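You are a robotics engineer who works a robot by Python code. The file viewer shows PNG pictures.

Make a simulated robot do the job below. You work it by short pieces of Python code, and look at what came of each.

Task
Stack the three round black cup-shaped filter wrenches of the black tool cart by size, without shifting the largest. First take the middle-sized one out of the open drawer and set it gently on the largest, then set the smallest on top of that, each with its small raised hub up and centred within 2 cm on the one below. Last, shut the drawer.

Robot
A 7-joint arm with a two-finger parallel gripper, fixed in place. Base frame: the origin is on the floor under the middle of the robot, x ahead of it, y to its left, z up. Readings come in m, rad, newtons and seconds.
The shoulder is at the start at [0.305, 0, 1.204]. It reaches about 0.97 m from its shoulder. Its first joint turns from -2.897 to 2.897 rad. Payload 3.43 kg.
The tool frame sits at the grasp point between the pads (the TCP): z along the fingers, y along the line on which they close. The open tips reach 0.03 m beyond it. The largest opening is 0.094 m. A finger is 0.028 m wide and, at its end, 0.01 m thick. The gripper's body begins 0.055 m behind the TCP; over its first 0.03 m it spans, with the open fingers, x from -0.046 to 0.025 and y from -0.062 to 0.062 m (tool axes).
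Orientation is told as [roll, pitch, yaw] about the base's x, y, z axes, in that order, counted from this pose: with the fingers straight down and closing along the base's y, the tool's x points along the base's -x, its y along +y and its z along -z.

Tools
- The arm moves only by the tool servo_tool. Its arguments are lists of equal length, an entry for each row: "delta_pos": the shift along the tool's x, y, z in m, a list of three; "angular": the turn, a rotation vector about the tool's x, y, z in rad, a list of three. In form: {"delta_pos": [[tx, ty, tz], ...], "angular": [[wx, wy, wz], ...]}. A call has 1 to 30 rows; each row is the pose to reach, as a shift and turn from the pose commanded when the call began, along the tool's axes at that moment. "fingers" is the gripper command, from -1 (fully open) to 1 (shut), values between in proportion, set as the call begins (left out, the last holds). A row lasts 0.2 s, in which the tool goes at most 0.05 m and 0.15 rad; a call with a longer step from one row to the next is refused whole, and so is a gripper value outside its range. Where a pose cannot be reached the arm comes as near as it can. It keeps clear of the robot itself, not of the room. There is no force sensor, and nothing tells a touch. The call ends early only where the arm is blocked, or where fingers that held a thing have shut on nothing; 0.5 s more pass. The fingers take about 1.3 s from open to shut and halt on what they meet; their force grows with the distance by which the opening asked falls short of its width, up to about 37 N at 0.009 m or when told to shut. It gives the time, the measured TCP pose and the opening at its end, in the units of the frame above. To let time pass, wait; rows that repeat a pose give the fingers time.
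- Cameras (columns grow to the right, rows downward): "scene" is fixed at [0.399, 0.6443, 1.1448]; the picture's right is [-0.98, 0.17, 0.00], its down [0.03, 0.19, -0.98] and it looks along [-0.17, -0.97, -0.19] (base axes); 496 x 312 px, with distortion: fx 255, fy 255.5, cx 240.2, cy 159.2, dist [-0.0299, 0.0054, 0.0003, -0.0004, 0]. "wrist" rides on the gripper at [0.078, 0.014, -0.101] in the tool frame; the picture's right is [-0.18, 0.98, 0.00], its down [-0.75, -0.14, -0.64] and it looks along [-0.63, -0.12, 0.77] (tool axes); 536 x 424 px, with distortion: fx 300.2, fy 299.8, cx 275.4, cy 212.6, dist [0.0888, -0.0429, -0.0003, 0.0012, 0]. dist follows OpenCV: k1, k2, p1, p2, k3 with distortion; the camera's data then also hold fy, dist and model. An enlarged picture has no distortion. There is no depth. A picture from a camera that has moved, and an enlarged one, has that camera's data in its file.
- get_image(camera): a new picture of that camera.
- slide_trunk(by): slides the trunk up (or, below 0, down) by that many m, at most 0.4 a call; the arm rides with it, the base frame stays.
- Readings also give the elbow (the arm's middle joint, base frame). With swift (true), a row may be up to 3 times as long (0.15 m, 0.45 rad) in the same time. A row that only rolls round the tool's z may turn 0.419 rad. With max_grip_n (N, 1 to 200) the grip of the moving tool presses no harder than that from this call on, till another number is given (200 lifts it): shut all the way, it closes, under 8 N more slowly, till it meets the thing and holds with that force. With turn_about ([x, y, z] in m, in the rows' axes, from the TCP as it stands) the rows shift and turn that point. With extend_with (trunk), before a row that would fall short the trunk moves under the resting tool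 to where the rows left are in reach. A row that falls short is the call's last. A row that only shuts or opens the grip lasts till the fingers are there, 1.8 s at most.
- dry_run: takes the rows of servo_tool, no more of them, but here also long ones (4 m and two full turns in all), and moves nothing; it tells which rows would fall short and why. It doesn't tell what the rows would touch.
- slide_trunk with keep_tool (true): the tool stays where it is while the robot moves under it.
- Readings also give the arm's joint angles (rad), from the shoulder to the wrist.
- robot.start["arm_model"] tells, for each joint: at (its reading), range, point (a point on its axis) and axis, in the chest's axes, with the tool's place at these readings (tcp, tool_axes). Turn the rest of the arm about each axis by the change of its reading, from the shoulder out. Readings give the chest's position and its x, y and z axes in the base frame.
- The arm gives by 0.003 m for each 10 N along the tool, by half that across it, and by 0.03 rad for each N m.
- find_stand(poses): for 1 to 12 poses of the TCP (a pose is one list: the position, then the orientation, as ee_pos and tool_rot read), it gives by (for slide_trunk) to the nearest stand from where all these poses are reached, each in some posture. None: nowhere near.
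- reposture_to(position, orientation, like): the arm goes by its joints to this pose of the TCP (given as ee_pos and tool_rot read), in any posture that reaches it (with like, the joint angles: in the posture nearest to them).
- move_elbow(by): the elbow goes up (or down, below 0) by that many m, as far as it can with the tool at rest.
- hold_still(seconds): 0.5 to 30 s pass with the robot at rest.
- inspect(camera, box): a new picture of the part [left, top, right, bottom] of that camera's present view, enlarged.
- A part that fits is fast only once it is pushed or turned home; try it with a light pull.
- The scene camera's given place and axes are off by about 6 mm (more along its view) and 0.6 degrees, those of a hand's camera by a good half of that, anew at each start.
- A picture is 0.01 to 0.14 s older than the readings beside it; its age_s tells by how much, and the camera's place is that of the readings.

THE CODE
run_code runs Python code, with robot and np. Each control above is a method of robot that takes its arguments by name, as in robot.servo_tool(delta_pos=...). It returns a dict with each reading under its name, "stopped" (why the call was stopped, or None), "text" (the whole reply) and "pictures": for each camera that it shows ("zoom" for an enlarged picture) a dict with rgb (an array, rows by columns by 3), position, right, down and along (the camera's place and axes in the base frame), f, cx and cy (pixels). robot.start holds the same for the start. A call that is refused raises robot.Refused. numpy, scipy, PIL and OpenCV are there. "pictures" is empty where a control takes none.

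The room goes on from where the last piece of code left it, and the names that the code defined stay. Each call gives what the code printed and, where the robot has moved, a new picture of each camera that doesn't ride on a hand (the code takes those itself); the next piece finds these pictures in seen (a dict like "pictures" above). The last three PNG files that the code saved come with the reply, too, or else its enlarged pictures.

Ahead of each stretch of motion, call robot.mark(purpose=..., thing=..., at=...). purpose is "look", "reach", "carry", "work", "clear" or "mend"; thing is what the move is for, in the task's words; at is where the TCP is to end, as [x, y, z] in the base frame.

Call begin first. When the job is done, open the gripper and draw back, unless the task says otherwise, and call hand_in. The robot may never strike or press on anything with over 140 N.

Request:
begin()

```text
The code runs in /workdir/runs/start0.
time: 0.0
ee_pos: [0.6961, -0.026, 1.2111]
tool_rot: [-0.001, -0.001, 0.001]
gripper_width: 0.0941
joint angles: [1.117, 1.902, -1.18, 2.108, 2.058, -1.714, 1.094]
elbow: [0.5011, -0.3263, 1.3461]
trunk travel left (down, up): [-0.319, 0.171]
chest position: [0.3078, 0.0001, 1.203]
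chest axes: [[1.0, 0.0002, -0.0015], [-0.0002, 1.0, 0.0003], [0.0015, -0.0003, 1.0]]
at 0 s; pictures: scene
```

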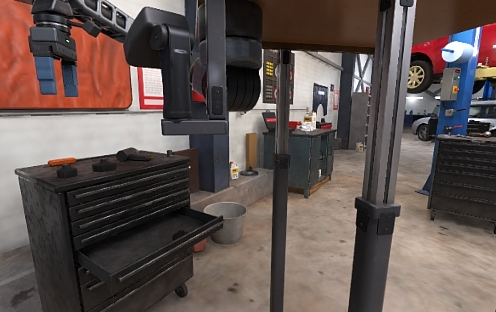

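```python
from PIL import Image
print(robot.start.keys())
print(robot.start['arm_model'])
print(robot.start['text'])
def save(p,n): Image.fromarray(np.asarray(p['rgb']).astype(np.uint8)).save(n)
w0=robot.get_image(camera='wrist')['pictures']['wrist']; save(w0,'w0.png')
z0=robot.inspect(camera='scene',box=[0,130,250,312])['pictures']['zoom']; save(z0,'z0.png')
z1=robot.inspect(camera='scene',box=[35,135,165,200])['pictures']['zoom']; save(z1,'z1.png')
for p in (w0,z0,z1): print({k:(v if k!='rgb' else v.shape) for k,v in p.items()})
```

```text
dict_keys(['stopped', 'text', 'time', 'ee_pos', 'tool_rot', 'gripper_width', 'joint angles', 'elbow', 'trunk travel left (down, up)', 'chest position', 'chest axes', 'pictures', 'arm_model'])
{'at': [1.11666, 1.90189, -1.18037, 2.10818, 2.05722, -1.71339, 1.0938], 'range': [[-2.86234, 2.86234], [-1.46608, 2.16421], [-2.56563, 2.56563], [0.03491, 2.56563], [-2.86234, 2.86234], [-2.00713, 2.00713], [-3.00197, 3.00197]], 'point': [[-0.0019, 0.0005, 0.1013], [-0.0017, 0.0004, 0.0013], [0.0483, -0.1023, 0.0407], [0.1955, -0.3217, 0.1467], [0.2768, -0.2394, 0.1812], [0.3873, -0.0258, 0.216], [0.3875, -0.0259, 0.146]], 'axis': [[0.0015, -0.0003, -1.0], [-0.8987, -0.4387, -0.0011], [0.4143, -0.8497, 0.326], [-0.4752, 0.1035, 0.8738], [0.4547, 0.879, 0.1431], [0.888, -0.4598, 0.0024], [0.0026, -0.0003, -1.0]], 'slides': [False, False, False, False, False, False, False], 'tcp': [0.3878, -0.0259, 0.011], 'tool_axes': [[-1.0, 0.0007, -0.0026], [0.0007, 1.0, -0.0003], [0.0026, -0.0003, -1.0]]}
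time: 0.0
ee_pos: [0.6961, -0.026, 1.2111]
tool_rot: [-0.001, -0.001, 0.001]
gripper_width: 0.0941
joint angles: [1.117, 1.902, -1.18, 2.108, 2.058, -1.714, 1.094]
elbow: [0.5011, -0.3263, 1.3461]
trunk travel left (down, up): [-0.319, 0.171]
chest position: [0.3078, 0.0001, 1.203]
chest axes: [[1.0, 0.0002, -0.0015], [-0.0002, 1.0, 0.0003], [0.0015, -0.0003, 1.0]]
{'position': array([ 0.6193, -0.0117,  1.3138]), 'right': array([ 1.838e-01,  9.830e-01, -9.000e-04]), 'down': array([ 0.7536, -0.1403,  0.6422]), 'along': array([ 0.6311, -0.1187, -0.7665]), 'f': 300.2, 'cx': 275.4, 'cy': 212.6, 'fy': 299.8, 'dist': array([ 0.0888, -0.0429, -0.0003,  0.0012,  0.    ]), 'model': 'radial', 'age_s': 0.022, 'rgb': (424, 536, 3)}
{'position': array([0.399 , 0.6443, 1.1448]), 'right': array([-0.9848,  0.1737,  0.    ]), 'down': array([ 0.0333,  0.1889, -0.9814]), 'along': array([-0.1705, -0.9665, -0.1918]), 'f': 425.3, 'cx': 444.0, 'cy': 49.7, 'age_s': 0.045, 'rgb': (312, 496, 3)}
{'position': array([0.399 , 0.6443, 1.1448]), 'right': array([-0.9848,  0.1737,  0.    ]), 'down': array([ 0.0333,  0.1889, -0.9814]), 'along': array([-0.1705, -0.9665, -0.1918]), 'f': 948.1, 'cx': 776.1, 'cy': 124.6, 'age_s': 0.045, 'rgb': (312, 496, 3)}
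at 0 s; pictures: w0.png, z0.png, z1.png
```

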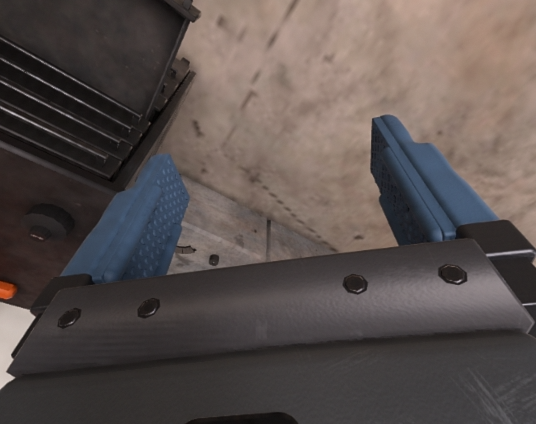

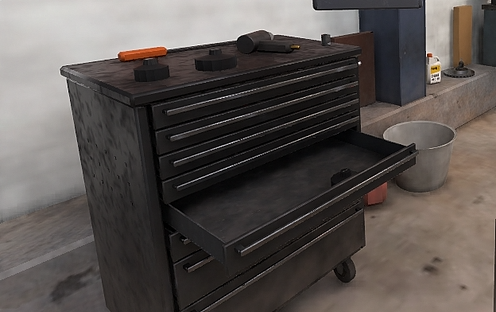

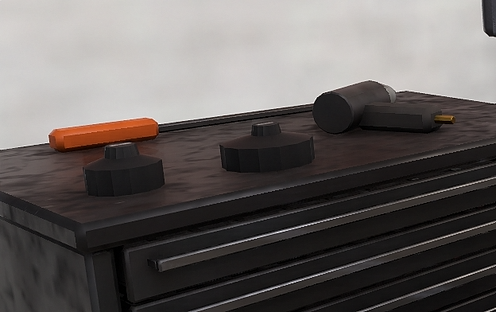

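```python
import cv2
def zoom(cam,box,n,gain=1.0,up=2):
    p=robot.inspect(camera=cam,box=box)['pictures']['zoom']
    show(p,n,gain,up)
    return p
def show(p,n,gain=1.0,up=2):
    a=np.asarray(p['rgb']).astype(float)/255
    a=(np.clip(a,0,1)**(1/gain)*255).astype(np.uint8)
    a=cv2.resize(a,None,fx=up,fy=up,interpolation=cv2.INTER_CUBIC)
    Image.fromarray(a).save(n)
z2=zoom('scene',[140,190,240,260],'z2.png',1.8)
z3=zoom('scene',[60,180,240,312],'z3.png',1.8)
z4=zoom('wrist',[0,0,268,320],'z4.png',1.8)
for p in (z2,z3,z4): print({k:(v if k!='rgb' else v.shape) for k,v in p.items()})
```

```text
{'position': array([0.399 , 0.6443, 1.1448]), 'right': array([-0.9848,  0.1737,  0.    ]), 'down': array([ 0.0333,  0.1889, -0.9814]), 'along': array([-0.1705, -0.9665, -0.1918]), 'f': 1124.3, 'cx': 471.0, 'cy': -135.5, 'age_s': 0.045, 'rgb': (312, 496, 3)}
{'position': array([0.399 , 0.6443, 1.1448]), 'right': array([-0.9848,  0.1737,  0.    ]), 'down': array([ 0.0333,  0.1889, -0.9814]), 'along': array([-0.1705, -0.9665, -0.1918]), 'f': 588.4, 'cx': 460.5, 'cy': -48.0, 'age_s': 0.045, 'rgb': (312, 496, 3)}
{'position': array([ 0.6193, -0.0117,  1.3138]), 'right': array([ 1.838e-01,  9.830e-01, -9.000e-04]), 'down': array([ 0.7536, -0.1403,  0.6422]), 'along': array([ 0.6311, -0.1187, -0.7665]), 'f': 404.6, 'cx': 357.9, 'cy': 277.6, 'age_s': 0.022, 'rgb': (421, 536, 3)}
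at 0 s; pictures: z2.png, z3.png, z4.png
```

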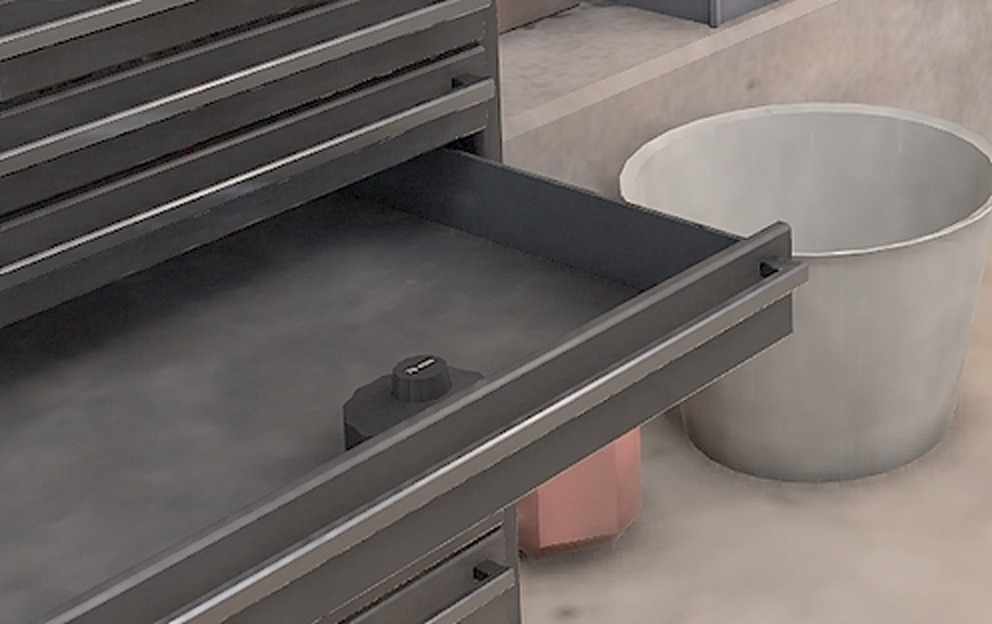

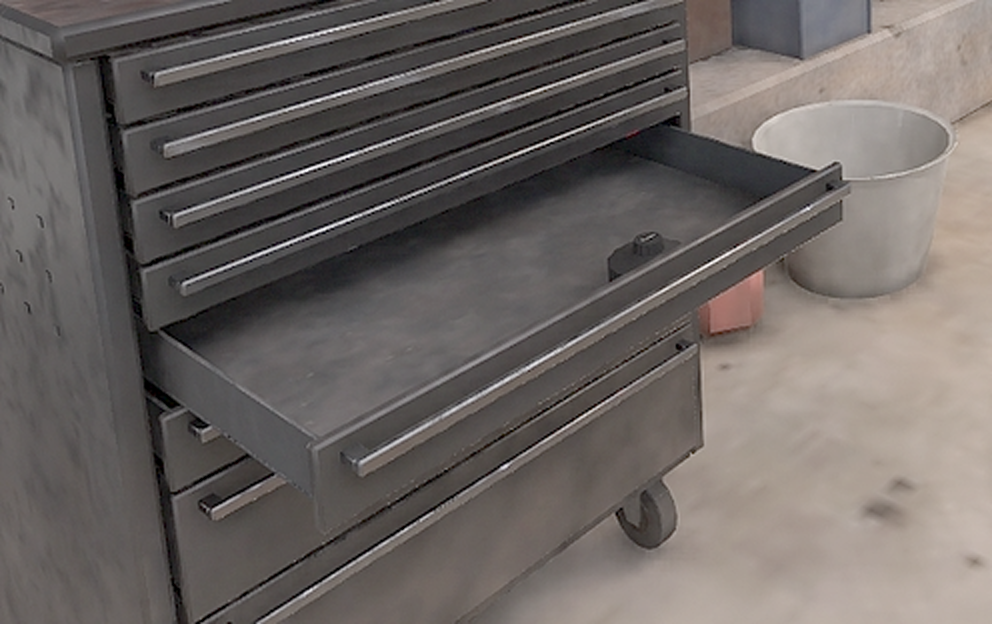

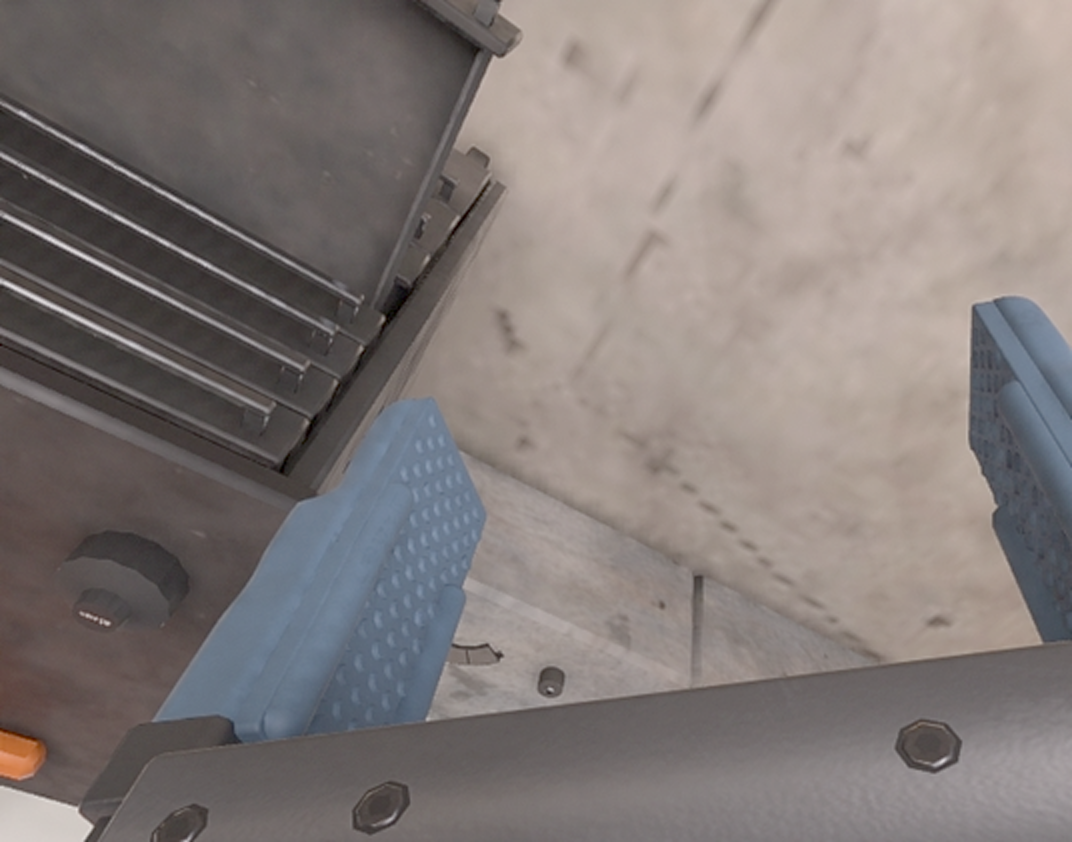

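```python
def ray(p,u,v,up=1):
    u=(u+0.5)/up-0.5; v=(v+0.5)/up-0.5
    if 'dist' in p:
        K=np.array([[p['f'],0,p['cx']],[0,p['fy'],p['cy']],[0,0,1]])
        x,y=cv2.undistortPoints(np.array([[[u,v]]],float),K,np.array(p['dist']))[0,0]
    else: x=(u-p['cx'])/p['f']; y=(v-p['cy'])/p['f']
    d=p['along']+x*p['right']+y*p['down']
    return np.array(p['position']),d/np.linalg.norm(d)
def tri(*rs):
    A=np.zeros((3,3));b=np.zeros(3)
    for o,d in rs:
        M=np.eye(3)-np.outer(d,d);A+=M;b+=M@o
    x=np.linalg.solve(A,b)
    return x,[round(float(np.linalg.norm(np.cross(x-o,d))),4) for o,d in rs]
def atz(r,z):
    o,d=r; return o+d*(z-o[2])/d[2]
def proj(p,X,up=1):
    X=np.atleast_2d(X)-p['position']; z=X@p['along']; x=X@p['right']/z; y=X@p['down']/z
    if 'dist' in p:
        k1,k2,p1,p2,k3=p['dist']; r2=x*x+y*y; s=1+k1*r2+k2*r2**2
        x,y=x*s+2*p1*x*y+p2*(r2+2*x*x), y*s+p1*(r2+2*y*y)+2*p2*x*y
    return (np.c_[x*p['f']+p['cx'],y*p.get('fy',p['f'])+p['cy']]+0.5)*up-0.5
np.set_printoptions(precision=4,suppress=True)
z5=zoom('scene',[48,150,128,190],'z5.png',1.8)
z6=zoom('wrist',[0,175,100,255],'z6.png',1.8)
z7=zoom('wrist',[110,0,230,100],'z7.png',1.8)
```

```text
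at 0 s; pictures: z5.png, z6.png, z7.png
```

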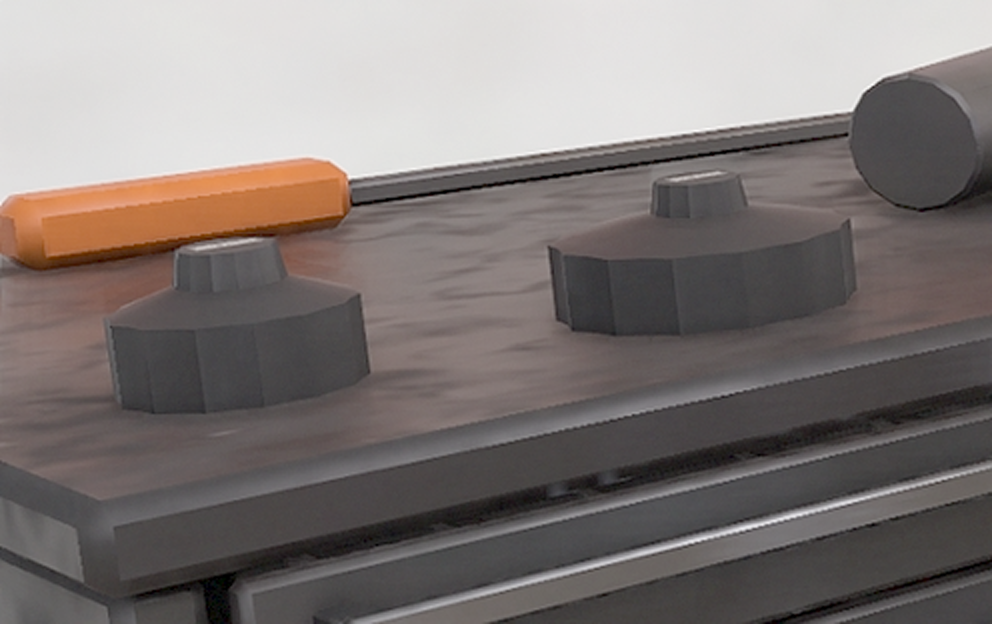

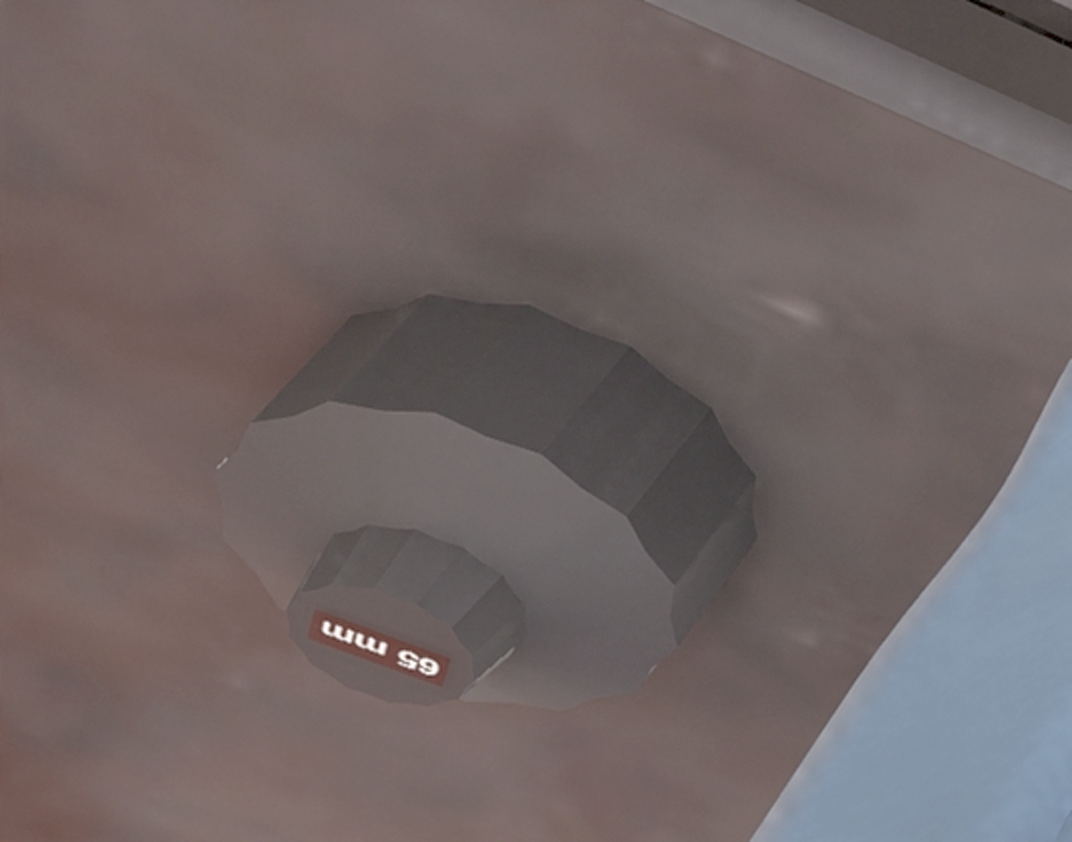

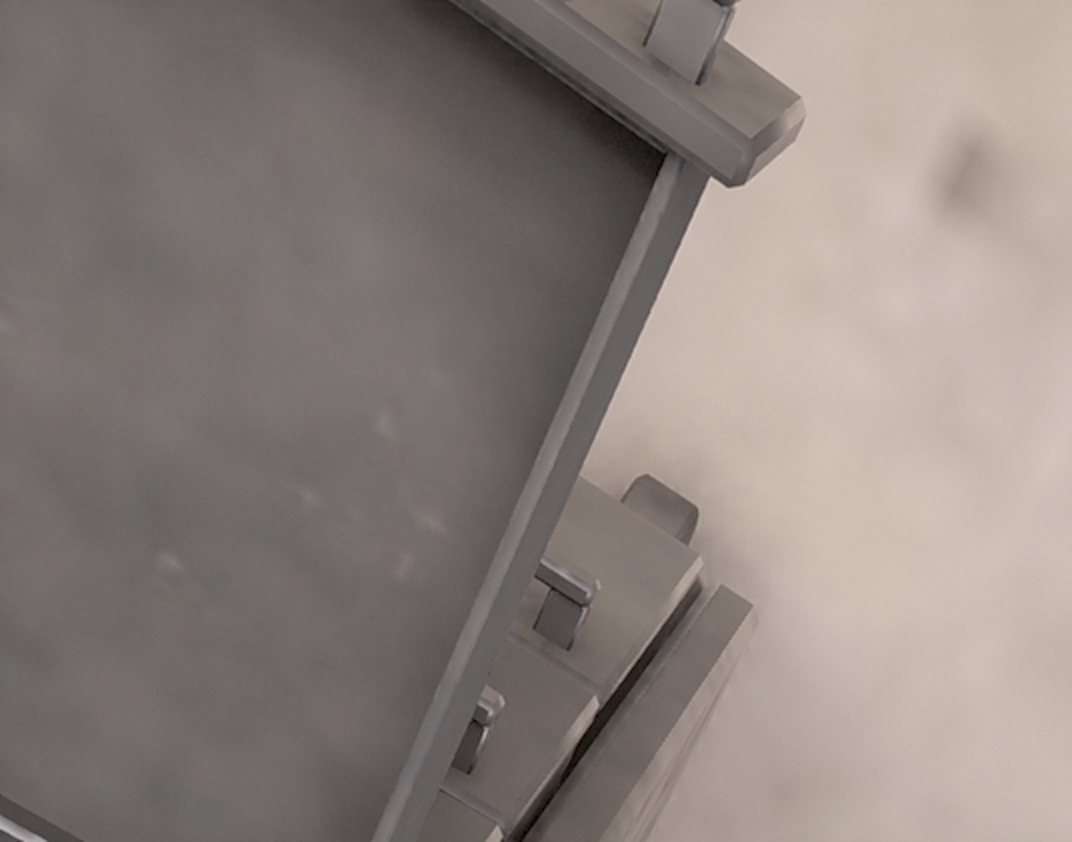

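```python
S,e=tri(ray(z5,226,245,2),ray(z6,381,646,2));print('small hub top',S,e)
# scratch on top surface
T,e=tri(ray(z5,222,434,2),ray(z6,790,307,2));print('scratch',T,e)
z8=zoom('scene',[95,250,155,295],'z8.png',1.8)
z9=zoom('scene',[160,218,200,248],'z9.png',2.0)
z10=zoom('scene',[185,195,230,235],'z10.png',2.0)
for nm,a,b in [('h1',(150,78),(268,407)),('h2',(162,148),(305,366)),('h3',(172,219),(334,329)),('h4',(181,288),(358,299)),('front corner',(316,445),(502,50))]:
    print(nm,*tri(ray(z3,*a,2),ray(z4,*b,2)))
```

```text
small hub top [ 0.9295 -0.497   0.9199] [0.0079, 0.0079]
scratch [ 0.9069 -0.4318  0.87  ] [0.0084, 0.0084]
h1 [ 0.8468 -0.363   0.8226] [0.0106, 0.0106]
h2 [ 0.8452 -0.3607  0.7632] [0.0093, 0.0093]
h3 [ 0.8446 -0.3613  0.7005] [0.0096, 0.0096]
h4 [ 0.8456 -0.3642  0.6369] [0.0099, 0.0099]
front corner [ 0.6943 -0.1892  0.5936] [0.0066, 0.0066]
at 0 s; pictures: z8.png, z9.png, z10.png
```

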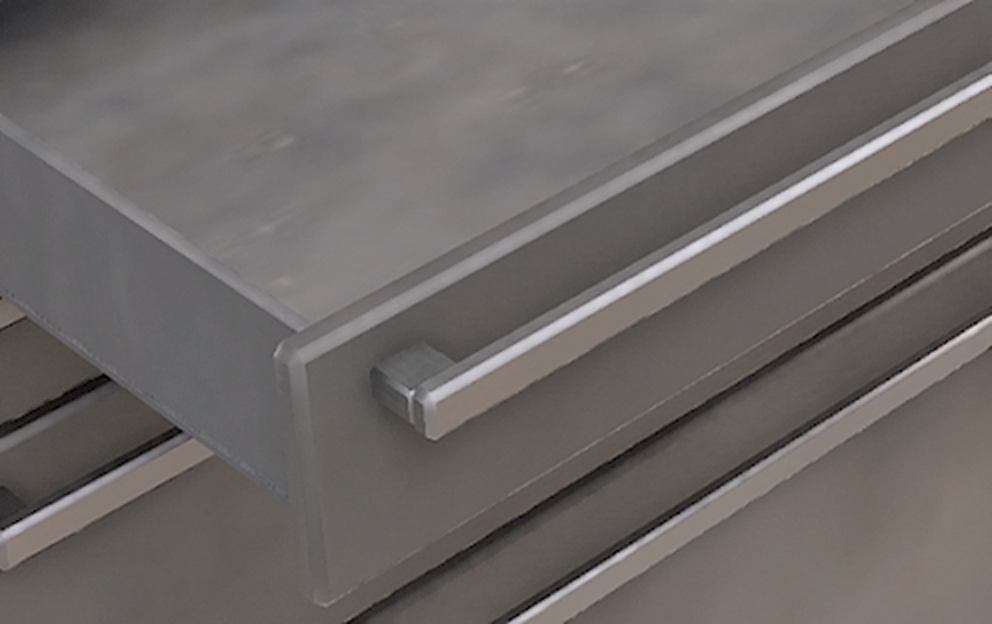

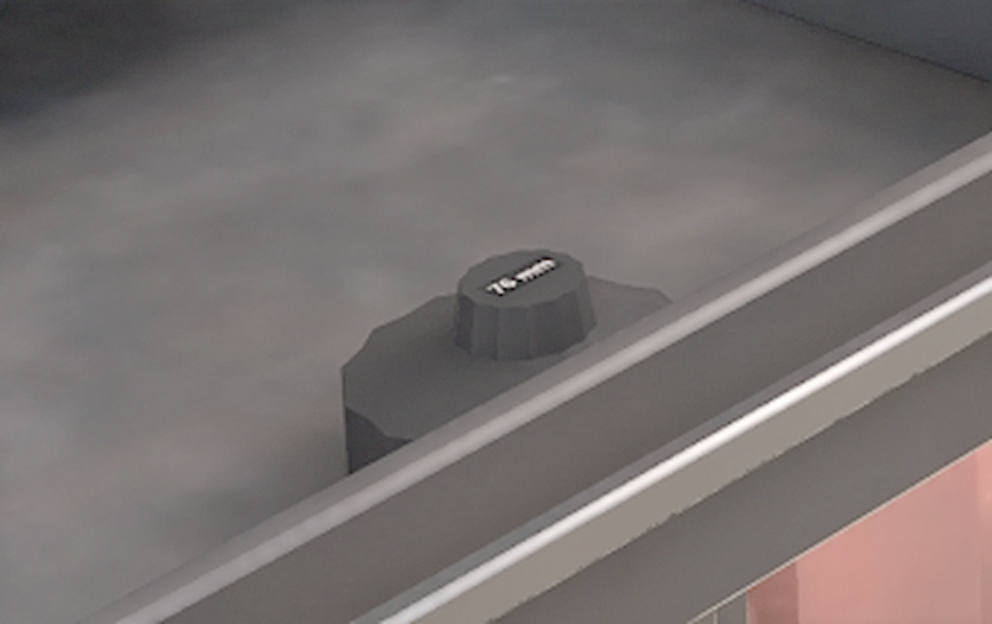

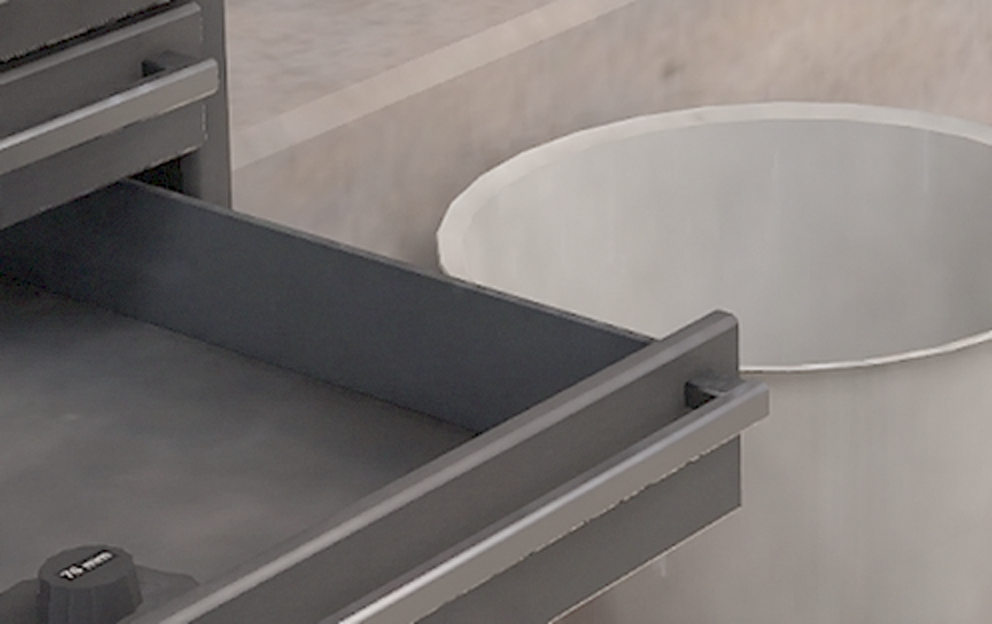

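```python
C,e=tri(ray(z8,290,352,2),ray(z7,745,160,2));print('front corner',C,e)
for nm,a,b in [('sp1',(283,281),(386,427)),('sp2',(270,145),(168,566)),('wall',(303,326),(675,156))]:
    print(nm,*tri(ray(z8,*a,2),ray(z7,*b,2)))
C2=atz(ray(z10,724,314,2),C[2]);print('far corner',C2, np.degrees(np.arctan2(*(C2-C)[[1,0]])),np.linalg.norm(C2-C))
# wrist: handle directions
for a,b,z in [((0,100),(358,299),.637),((0,280),(268,407),.82),((0,378),(300,503),.868),((489,56),(376,305),.58)]:
    A=atz(ray(z4,*a,2),z);B=atz(ray(z4,*b,2),z);print(A,B,np.degrees(np.arctan2(*(A-B)[[1,0]])))
L=atz(ray(z5,697,177,2),S[2]);print('large',L)
for z in (.54,.55,.56,.57,.58):
    M=atz(ray(z9,521,276,2),z);d=(M-z9['position'])@z9['along'];print('mid',M,'hub dia',125/2/z9['f']*d)
d=(S-z5['position'])@z5['along'];print('small hub dia',102/2/z5['f']*d,'body',258/2/z5['f']*d)
d=(L-z5['position'])@z5['along'];print('large hub dia',87/2/z5['f']*d,'body',304/2/z5['f']*d)
```

```text
front corner [ 0.6952 -0.187   0.5943] [0.0073, 0.0073]
sp1 [ 0.7432 -0.3205  0.5287] [0.0079, 0.0079]
sp2 [ 0.7674 -0.3954  0.5281] [0.0103, 0.0103]
wall [ 0.6942 -0.2026  0.5917] [0.0101, 0.0101]
far corner [ 0.2731 -0.6225  0.5943] -134.10126218174577 0.6064750753439712
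[ 0.6457 -0.5579  0.637 ] [ 0.8361 -0.3672  0.637 ] -134.9518562916522
[ 0.7255 -0.4837  0.82  ] [ 0.8376 -0.3678  0.82  ] -134.05476163926227
[ 0.7682 -0.4827  0.868 ] [ 0.8883 -0.3512  0.868 ] -132.3981893933371
[ 0.6913 -0.2062  0.58  ] [ 0.8629 -0.3832  0.58  ] 134.09780669397267
large [ 0.8236 -0.6068  0.9199]
mid [ 0.4863 -0.5833  0.54  ] hub dia 0.030687955851405945
mid [ 0.4849 -0.563   0.55  ] hub dia 0.030180549173968677
mid [ 0.4834 -0.5427  0.56  ] hub dia 0.029673142496531416
mid [ 0.482  -0.5224  0.57  ] hub dia 0.029165735819094155
mid [ 0.4805 -0.5021  0.58  ] hub dia 0.02865832914165688
small hub dia 0.03502349402368173 body 0.08858883782460673
large hub dia 0.033389297971519794 body 0.11667065038324159
at 0 s; pictures: none, as the robot has not moved
```

```python
from scipy.spatial.transform import Rotation as Rot, Slerp
from scipy.interpolate import CubicSpline, PchipInterpolator
R0=np.diag([-1.,1,-1])
def RR(rpy): return Rot.from_euler('xyz',rpy).as_matrix()@R0
def rpy_of(R): return Rot.from_matrix(R@R0.T).as_euler('xyz')
cmd={'p':np.array(robot.start['ee_pos']),'R':RR(robot.start['tool_rot'])}
def rows(Ps,Rs):
    return dict(delta_pos=[(cmd['R'].T@(p-cmd['p'])).tolist() for p in Ps],angular=[Rot.from_matrix(cmd['R'].T@R).as_rotvec().tolist() for R in Rs])
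def bez(ctrl,R1=None,step=0.04,astep=0.12,n=None):
    ctrl=np.array([cmd['p']]+[np.array(c,float) for c in ctrl]); R1=cmd['R'] if R1 is None else R1
    from scipy.special import comb
    t=np.linspace(0,1,400);k=len(ctrl)-1
    P=sum(comb(k,i)*(t**i*(1-t)**(k-i))[:,None]*ctrl[i] for i in range(k+1))
    s=np.r_[0,np.cumsum(np.linalg.norm(np.diff(P,axis=0),axis=1))]
    ang=Rot.from_matrix(cmd['R'].T@R1).magnitude()
    if n is None: n=int(max(2,np.ceil(1.3*max(s[-1]/step,ang/astep))))
    u=np.arange(1,n+1)/n; u=0.45*u+0.55*(3*u**2-2*u**3)
    Ps=np.c_[[np.interp(u*s[-1],s,P[:,i]) for i in range(3)]].T
    Rs=Slerp([0,1],Rot.from_matrix([cmd['R'],R1]))(np.clip(u,0,1)).as_matrix()
    return Ps,Rs
log=[]
def go(path,**kw):
    Ps,Rs=path
    r=robot.servo_tool(**rows(Ps,Rs),**kw)
    cmd['p']=np.array(Ps[-1]);cmd['R']=np.array(Rs[-1]);log.append(r)
    print(r['text']);print('stopped',r['stopped'],'cmd',cmd['p'],rpy_of(cmd['R']),'err',np.array(r['ee_pos'])-cmd['p'])
    return r
yaw=np.radians(-44.3)
fw=np.array([np.cos(yaw),np.sin(yaw),0]);lf=np.array([-np.sin(yaw),np.cos(yaw),0]);up=np.array([0,0,1.])
Rg=RR([0,0,yaw])
print(robot.find_stand(poses=[[.482,-.522,.555,0,0,yaw],[.482,-.522,1.0,0,0,yaw],[.824,-.607,.95,0,0,yaw],[.824,-.607,1.07,0,0,yaw],[.93,-.497,.9,0,0,yaw],[.93,-.497,1.05,0,0,yaw]])['text'])
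pth=bez([[.62,-.3,1.2],[.48,-.52,1.0],[.482,-.522,.555]],Rg,step=.045)
print(len(pth[0]));print(robot.dry_run(**rows(*pth))['text'])
```

```text
by: None
28
every row is in reach
at 0 s; pictures: scene
```

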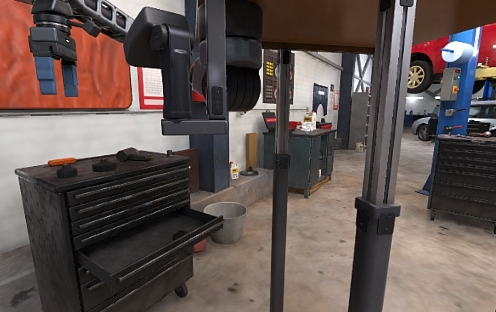

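```python
for t in (0,10,15,20,25):
    print(t,[robot.find_stand(poses=[[x,y,z,0,-np.radians(t),yaw]])['text'] for x,y,z in [(.824,-.607,.95),(.824,-.607,1.07),(.93,-.497,.9),(.482,-.522,.555)]])
g=zoom('scene',[0,0,170,110],'g.png',1.6)
print(proj(g,[w0['position'],cmd['p']],2))
```

```text
0 ['by: None', 'by: None', 'by: None', 'by: -0.2']
10 ['by: None', 'by: None', 'by: None', 'by: -0.2']
15 ['by: None', 'by: None', 'by: None', 'by: -0.1']
20 ['by: None', 'by: None', 'by: None', 'by: -0.1']
25 ['by: 0.0', 'by: 0.0', 'by: -0.1', 'by: -0.1']
[[547.3563 197.3815]
 [390.5948 460.1886]]
at 0 s; pictures: scene, g.png
```

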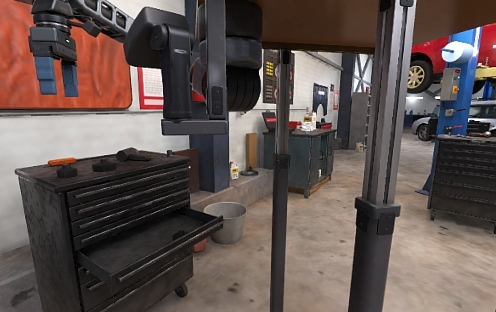

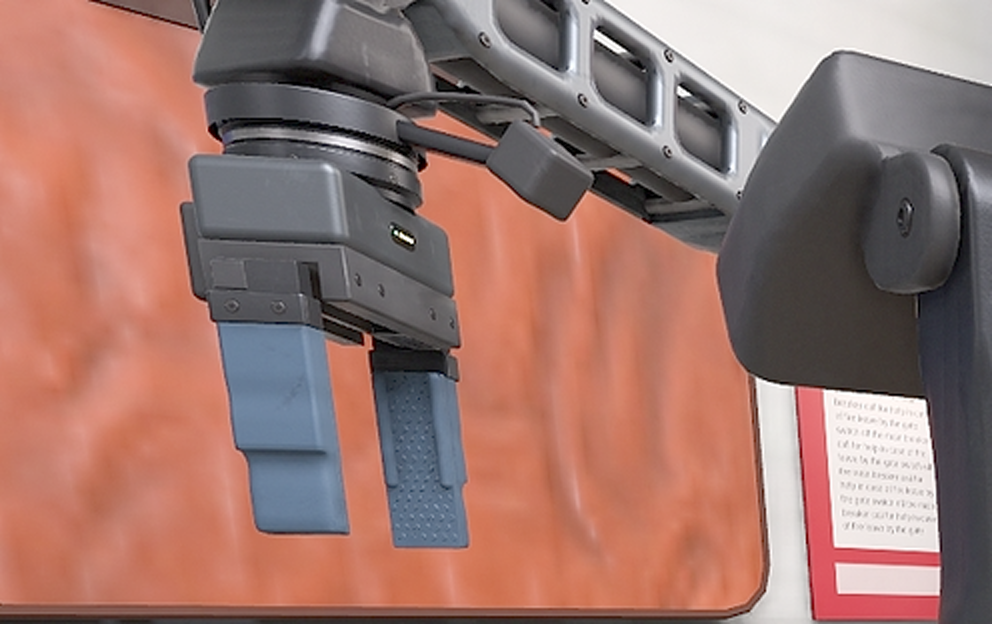

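```python
am=robot.start['arm_model']
def fk(q,chest=np.array([0.3078,0,1.2])):
    T=np.eye(4);pts=[]
    for i in range(7):
        a=np.array(am['axis'][i]);a/=np.linalg.norm(a);p=np.array(am['point'][i])
        pts.append(T[:3,:3]@p+T[:3,3]+chest)
        R=Rot.from_rotvec(a*(q[i]-am['at'][i])).as_matrix();A=np.eye(4);A[:3,:3]=R;A[:3,3]=p-R@p;T=T@A
    return T[:3,:3]@am['tcp']+T[:3,3]+chest,T[:3,:3]@np.array(am['tool_axes']).T,np.array(pts)
for t in (15,20,25,28):
    Rt=RR([0,-np.radians(t),yaw])
    Ps=np.array([[.6,-.3,1.12],[.48,-.52,.8],[.482,-.522,.56],[.48,-.52,1.0],[.824,-.607,1.05],[.824,-.607,.92],[.824,-.607,1.03],[.93,-.497,1.0],[.93,-.497,.905],[.93,-.497,1.05],[.824,-.607,1.05]])
    print(t,robot.dry_run(**rows(Ps,[Rt]*len(Ps)))['text'])
```

```text
15 every row is in reach
20 would fall short: row 2, 4 (row 2: the arm would meet the robot's body; short by 0.169 m and 0.0 rad; another posture of the arm reaches the last pose; with extend_with the robot looks for a place from which the rows are in reach)
25 would fall short: row 2, 4 (row 2: the arm would meet the robot's body; short by 0.212 m and 0.0 rad; another posture of the arm reaches the last pose; with extend_with the robot looks for a place from which the rows are in reach)
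28 would fall short: row 2, 4 (row 2: the arm would meet the robot's body; short by 0.23 m and 0.0 rad; another posture of the arm reaches the last pose; with extend_with the robot looks for a place from which the rows are in reach)
at 0 s; pictures: scene
```

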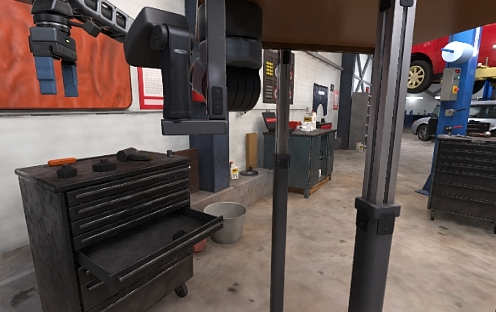

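```python
def test(t,y1,vias,y2=-47,y3=-42):
    Ra=RR([0,-np.radians(t),np.radians(y1)]);Rb=RR([0,-np.radians(t),np.radians(y2)]);Rc=RR([0,-np.radians(t),np.radians(y3)])
    Ps=[v for v,_ in vias]+[[.482,-.522,.68],[.482,-.522,.555],[.482,-.522,.68],[.52,-.5,1.0],[.824,-.607,1.03],[.824,-.607,.92],[.824,-.607,1.03],[.93,-.497,1.0],[.93,-.497,.905],[.93,-.497,1.05],[.824,-.607,1.05]]
    Rs=[RR([0,-np.radians(t*f),np.radians(y1*f)]) for _,f in vias]+[Ra]*3+[Rb]*4+[Rc]*3+[Rb]
    return robot.dry_run(**rows(np.array(Ps),Rs))['text']
for t in (17,20,23):
  for y1 in (-44,-60,-75):
    print(t,y1,test(t,y1,[([.6,-.3,1.05],.5),([.5,-.48,.8],.85)])[:130])
```

```text
17 -44 every row is in reach
17 -60 every row is in reach
17 -75 every row is in reach
20 -44 every row is in reach
20 -60 every row is in reach
20 -75 every row is in reach
23 -44 every row is in reach
23 -60 every row is in reach
23 -75 every row is in reach
at 0 s; pictures: scene
```

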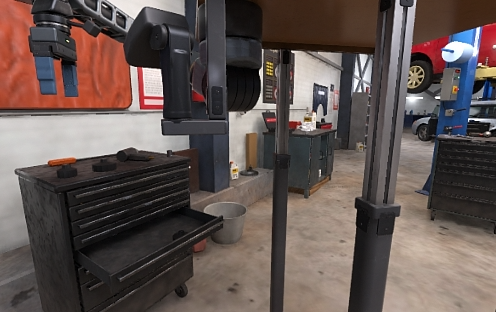

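```python
Rs0=RR(robot.start['tool_rot']);p0=np.array(robot.start['ee_pos'])
camT=dict(position=Rs0.T@(w0['position']-p0),**{k:Rs0.T@w0[k] for k in('right','down','along')})
print(camT)
def vcam(p,R):
    c=dict(w0);c['position']=p+R@camT['position']
    for k in('right','down','along'):c[k]=R@camT[k]
    return c
M=np.array([.482,-.522,.572])
Rg=RR([0,-np.radians(20),np.radians(-50)])
full=bez([[.56,-.25,1.2],[.45,-.46,.95],[.47,-.508,.68]],Rg,step=.043)
for i,(p,R) in enumerate(zip(*full)):
    print(i,p.round(3),np.degrees(rpy_of(R)).round(0),proj(vcam(p,R),[S,L,M]).round(0).tolist())
print(robot.dry_run(**rows(*full))['text'])
```

```text
{'position': array([ 0.0767,  0.0143, -0.1028]), 'right': array([-0.1848,  0.9828,  0.0001]), 'down': array([-0.7541, -0.1417, -0.6413]), 'along': array([-0.6302, -0.1186,  0.7672])}
0 [ 0.687 -0.04   1.21 ] [-0. -0. -1.] [[57.0, 243.0], [-47.0, 209.0], [-11.0, -68.0]]
1 [ 0.677 -0.058  1.208] [-0. -1. -2.] [[76.0, 247.0], [-25.0, 215.0], [1.0, -60.0]]
2 [ 0.665 -0.078  1.204] [-1. -1. -4.] [[97.0, 252.0], [-0.0, 223.0], [14.0, -52.0]]
3 [ 0.651 -0.102  1.198] [-1. -2. -5.] [[120.0, 256.0], [26.0, 230.0], [30.0, -44.0]]
4 [ 0.636 -0.127  1.19 ] [-1. -3. -7.] [[143.0, 261.0], [53.0, 238.0], [46.0, -35.0]]
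5 [ 0.62  -0.154  1.179] [-1. -4. -9.] [[167.0, 267.0], [80.0, 246.0], [63.0, -26.0]]
6 [ 0.604 -0.182  1.165] [ -2.  -5. -11.] [[192.0, 272.0], [107.0, 254.0], [80.0, -18.0]]
7 [ 0.588 -0.211  1.148] [ -2.  -5. -14.] [[216.0, 278.0], [134.0, 263.0], [96.0, -11.0]]
8 [ 0.572 -0.24   1.128] [ -2.  -6. -16.] [[242.0, 285.0], [160.0, 272.0], [113.0, -5.0]]
9 [ 0.557 -0.269  1.105] [ -2.  -7. -18.] [[268.0, 292.0], [186.0, 281.0], [129.0, 0.0]]
10 [ 0.542 -0.297  1.08 ] [ -2.  -8. -21.] [[294.0, 299.0], [211.0, 291.0], [144.0, 5.0]]
11 [ 0.529 -0.324  1.052] [ -2. -10. -23.] [[322.0, 308.0], [237.0, 301.0], [159.0, 8.0]]
12 [ 0.516 -0.35   1.022] [ -2. -11. -26.] [[352.0, 319.0], [263.0, 314.0], [173.0, 11.0]]
13 [ 0.505 -0.375  0.991] [ -2. -12. -28.] [[384.0, 331.0], [289.0, 327.0], [187.0, 13.0]]
14 [ 0.495 -0.397  0.958] [ -2. -13. -31.] [[419.0, 345.0], [317.0, 343.0], [199.0, 15.0]]
15 [ 0.487 -0.417  0.925] [ -2. -14. -33.] [[456.0, 362.0], [345.0, 361.0], [211.0, 17.0]]
16 [ 0.48  -0.436  0.892] [ -2. -15. -36.] [[497.0, 382.0], [375.0, 382.0], [222.0, 19.0]]
17 [ 0.475 -0.452  0.858] [ -2. -16. -38.] [[540.0, 405.0], [407.0, 407.0], [232.0, 22.0]]
18 [ 0.472 -0.466  0.826] [ -1. -16. -40.] [[584.0, 429.0], [440.0, 434.0], [241.0, 26.0]]
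19 [ 0.469 -0.477  0.795] [ -1. -17. -42.] [[624.0, 452.0], [474.0, 464.0], [249.0, 31.0]]
20 [ 0.468 -0.487  0.767] [ -1. -18. -44.] [[652.0, 468.0], [507.0, 494.0], [256.0, 37.0]]
21 [ 0.468 -0.495  0.74 ] [ -1. -19. -46.] [[652.0, 468.0], [536.0, 523.0], [261.0, 45.0]]
22 [ 0.468 -0.5    0.717] [ -0. -19. -48.] [[606.0, 437.0], [559.0, 546.0], [266.0, 55.0]]
23 [ 0.469 -0.505  0.696] [ -0. -20. -49.] [[493.0, 360.0], [572.0, 559.0], [269.0, 65.0]]
24 [ 0.47  -0.508  0.68 ] [ -0. -20. -50.] [[310.0, 234.0], [574.0, 561.0], [270.0, 75.0]]
would fall short: row 15, 16, 17, 18, 19, 20, 21, 22, 23, 24, 25 (row 15: the arm would meet the robot's body; short by 0.021 m and 0.017 rad; another posture of the arm reaches the last pose; with extend_with the robot looks for a place from which the rows are in reach)
at 0 s; pictures: scene
```

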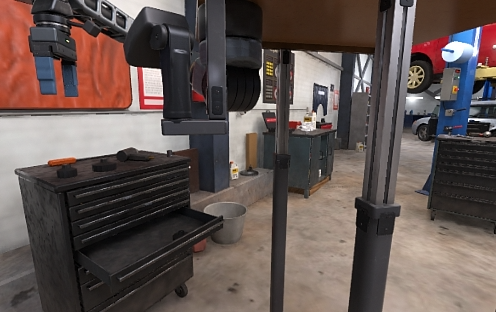

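```python
def chain(*segs):
    keep=dict(cmd);out=[]
    for ctrl,R,kw in segs:
        p=bez(ctrl,R,**kw);out.append(p);cmd['p']=p[0][-1];cmd['R']=p[1][-1]
    cmd.update(keep);return out
def dry(paths):
    Ps=np.concatenate([p[0] for p in paths]);Rs=np.concatenate([p[1] for p in paths])
    if len(Ps)>30:
        ends=np.cumsum([len(p[0]) for p in paths])-1
        idx=sorted(set(np.linspace(1,len(Ps)-1,30-len(ends)).round().astype(int))|set(ends));Ps=Ps[idx];Rs=Rs[idx]
    return robot.dry_run(**rows(Ps,Rs))['text']
def RT(t,y): return RR([0,-np.radians(t),np.radians(y)])
for pa,ta,ya in [([.63,-.28,1.10],20,-32),([.63,-.28,1.10],16,-32),([.62,-.30,1.08],18,-35)]:
  for yg in (-45,-55,-65):
    ch=chain(([[.665,-.16,1.19],pa],RT(ta,ya),{}),([[.56,-.44,.95],[.48,-.52,.82],[.475,-.513,.68]],RT(20,yg),{}),([[.478,-.517,.56]],None,{}))
    print(pa,ta,ya,yg,proj(vcam(np.array(pa),RT(ta,ya)),[S,L,M]).round(0).tolist(),dry(ch)[:120])
```

```text
[0.63, -0.28, 1.1] 20 -32 -45 [[291.0, 225.0], [205.0, 229.0], [51.0, -89.0]] every row is in reach
[0.63, -0.28, 1.1] 20 -32 -55 [[291.0, 225.0], [205.0, 229.0], [51.0, -89.0]] every row is in reach
[0.63, -0.28, 1.1] 20 -32 -65 [[291.0, 225.0], [205.0, 229.0], [51.0, -89.0]] every row is in reach
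[0.63, -0.28, 1.1] 16 -32 -45 [[293.0, 241.0], [206.0, 244.0], [69.0, -58.0]] every row is in reach
[0.63, -0.28, 1.1] 16 -32 -55 [[293.0, 241.0], [206.0, 244.0], [69.0, -58.0]] every row is in reach
[0.63, -0.28, 1.1] 16 -32 -65 [[293.0, 241.0], [206.0, 244.0], [69.0, -58.0]] every row is in reach
[0.62, -0.3, 1.08] 18 -35 -45 [[317.0, 240.0], [228.0, 245.0], [76.0, -63.0]] every row is in reach
[0.62, -0.3, 1.08] 18 -35 -55 [[317.0, 240.0], [228.0, 245.0], [76.0, -63.0]] every row is in reach
[0.62, -0.3, 1.08] 18 -35 -65 [[317.0, 240.0], [228.0, 245.0], [76.0, -63.0]] every row is in reach
at 0 s; pictures: scene
```

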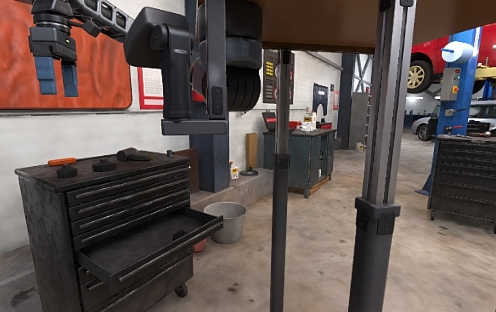

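```python
pa=[.62,-.30,1.09]
ch=chain(([[.66,-.17,1.18],pa],RT(20,-38),{}),([[.56,-.44,.95],[.48,-.52,.82],[.475,-.513,.68]],RT(20,-50),{}),([[.478,-.517,.56]],None,{}))
t=dry(ch);print(t)
if t.startswith('every'):
    robot.mark(purpose='reach',thing='middle-sized filter wrench',at=[.478,-.517,.56])
    rA=go(ch[0],fingers=-1)
    rA=robot.get_image(camera='wrist');wA=rA['pictures']['wrist'];show(wA,'wA.png',1.6)
    print(proj(wA,[S,L]))
```

```text
every row is in reach
time: 3.2
ee_pos: [0.6183, -0.2987, 1.0898]
tool_rot: [0.0, -0.347, -0.663]
gripper_width: 0.0941
joint angles: [1.834, 1.611, -1.34, 2.34, 1.44, -1.571, 1.161]
elbow: [0.2371, -0.3992, 1.2319]
joints allow a turn about the tool's z of: [1.92, -4.189]
trunk travel left (down, up): [-0.319, 0.171]
chest position: [0.3054, -0.0016, 1.2035]
chest axes: [[1.0, -0.0001, -0.0011], [0.0001, 1.0, 0.0007], [0.0011, -0.0007, 1.0]]
stopped None cmd [ 0.62 -0.3   1.09] [ 0.     -0.3491 -0.6632] err [-0.0017  0.0013 -0.0002]
[[324.9414 226.3385]
 [238.032  233.8783]]
at 3 s; pictures: scene, wA.png
```

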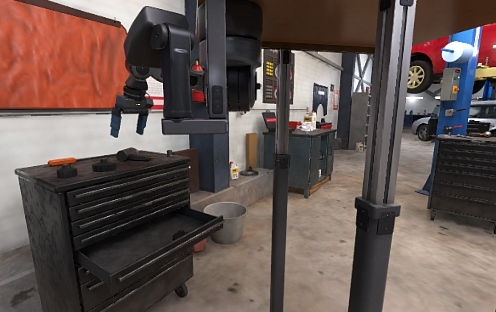

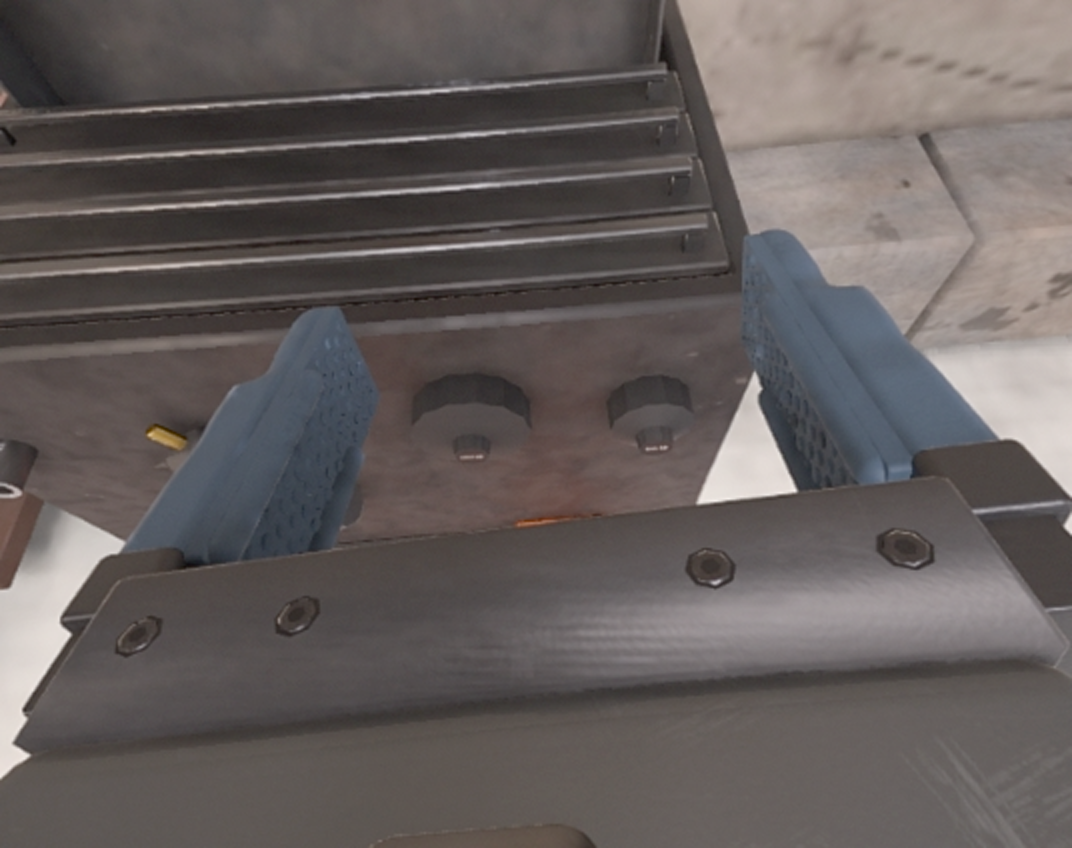

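```python
aL=zoom('wrist',[190,172,280,244],'aL.png',1.8)
aS=zoom('wrist',[280,168,370,240],'aS.png',1.8)
aH=zoom('wrist',[270,15,400,145],'aH.png',1.8)
```

```text
at 3 s; pictures: aL.png, aS.png, aH.png
```

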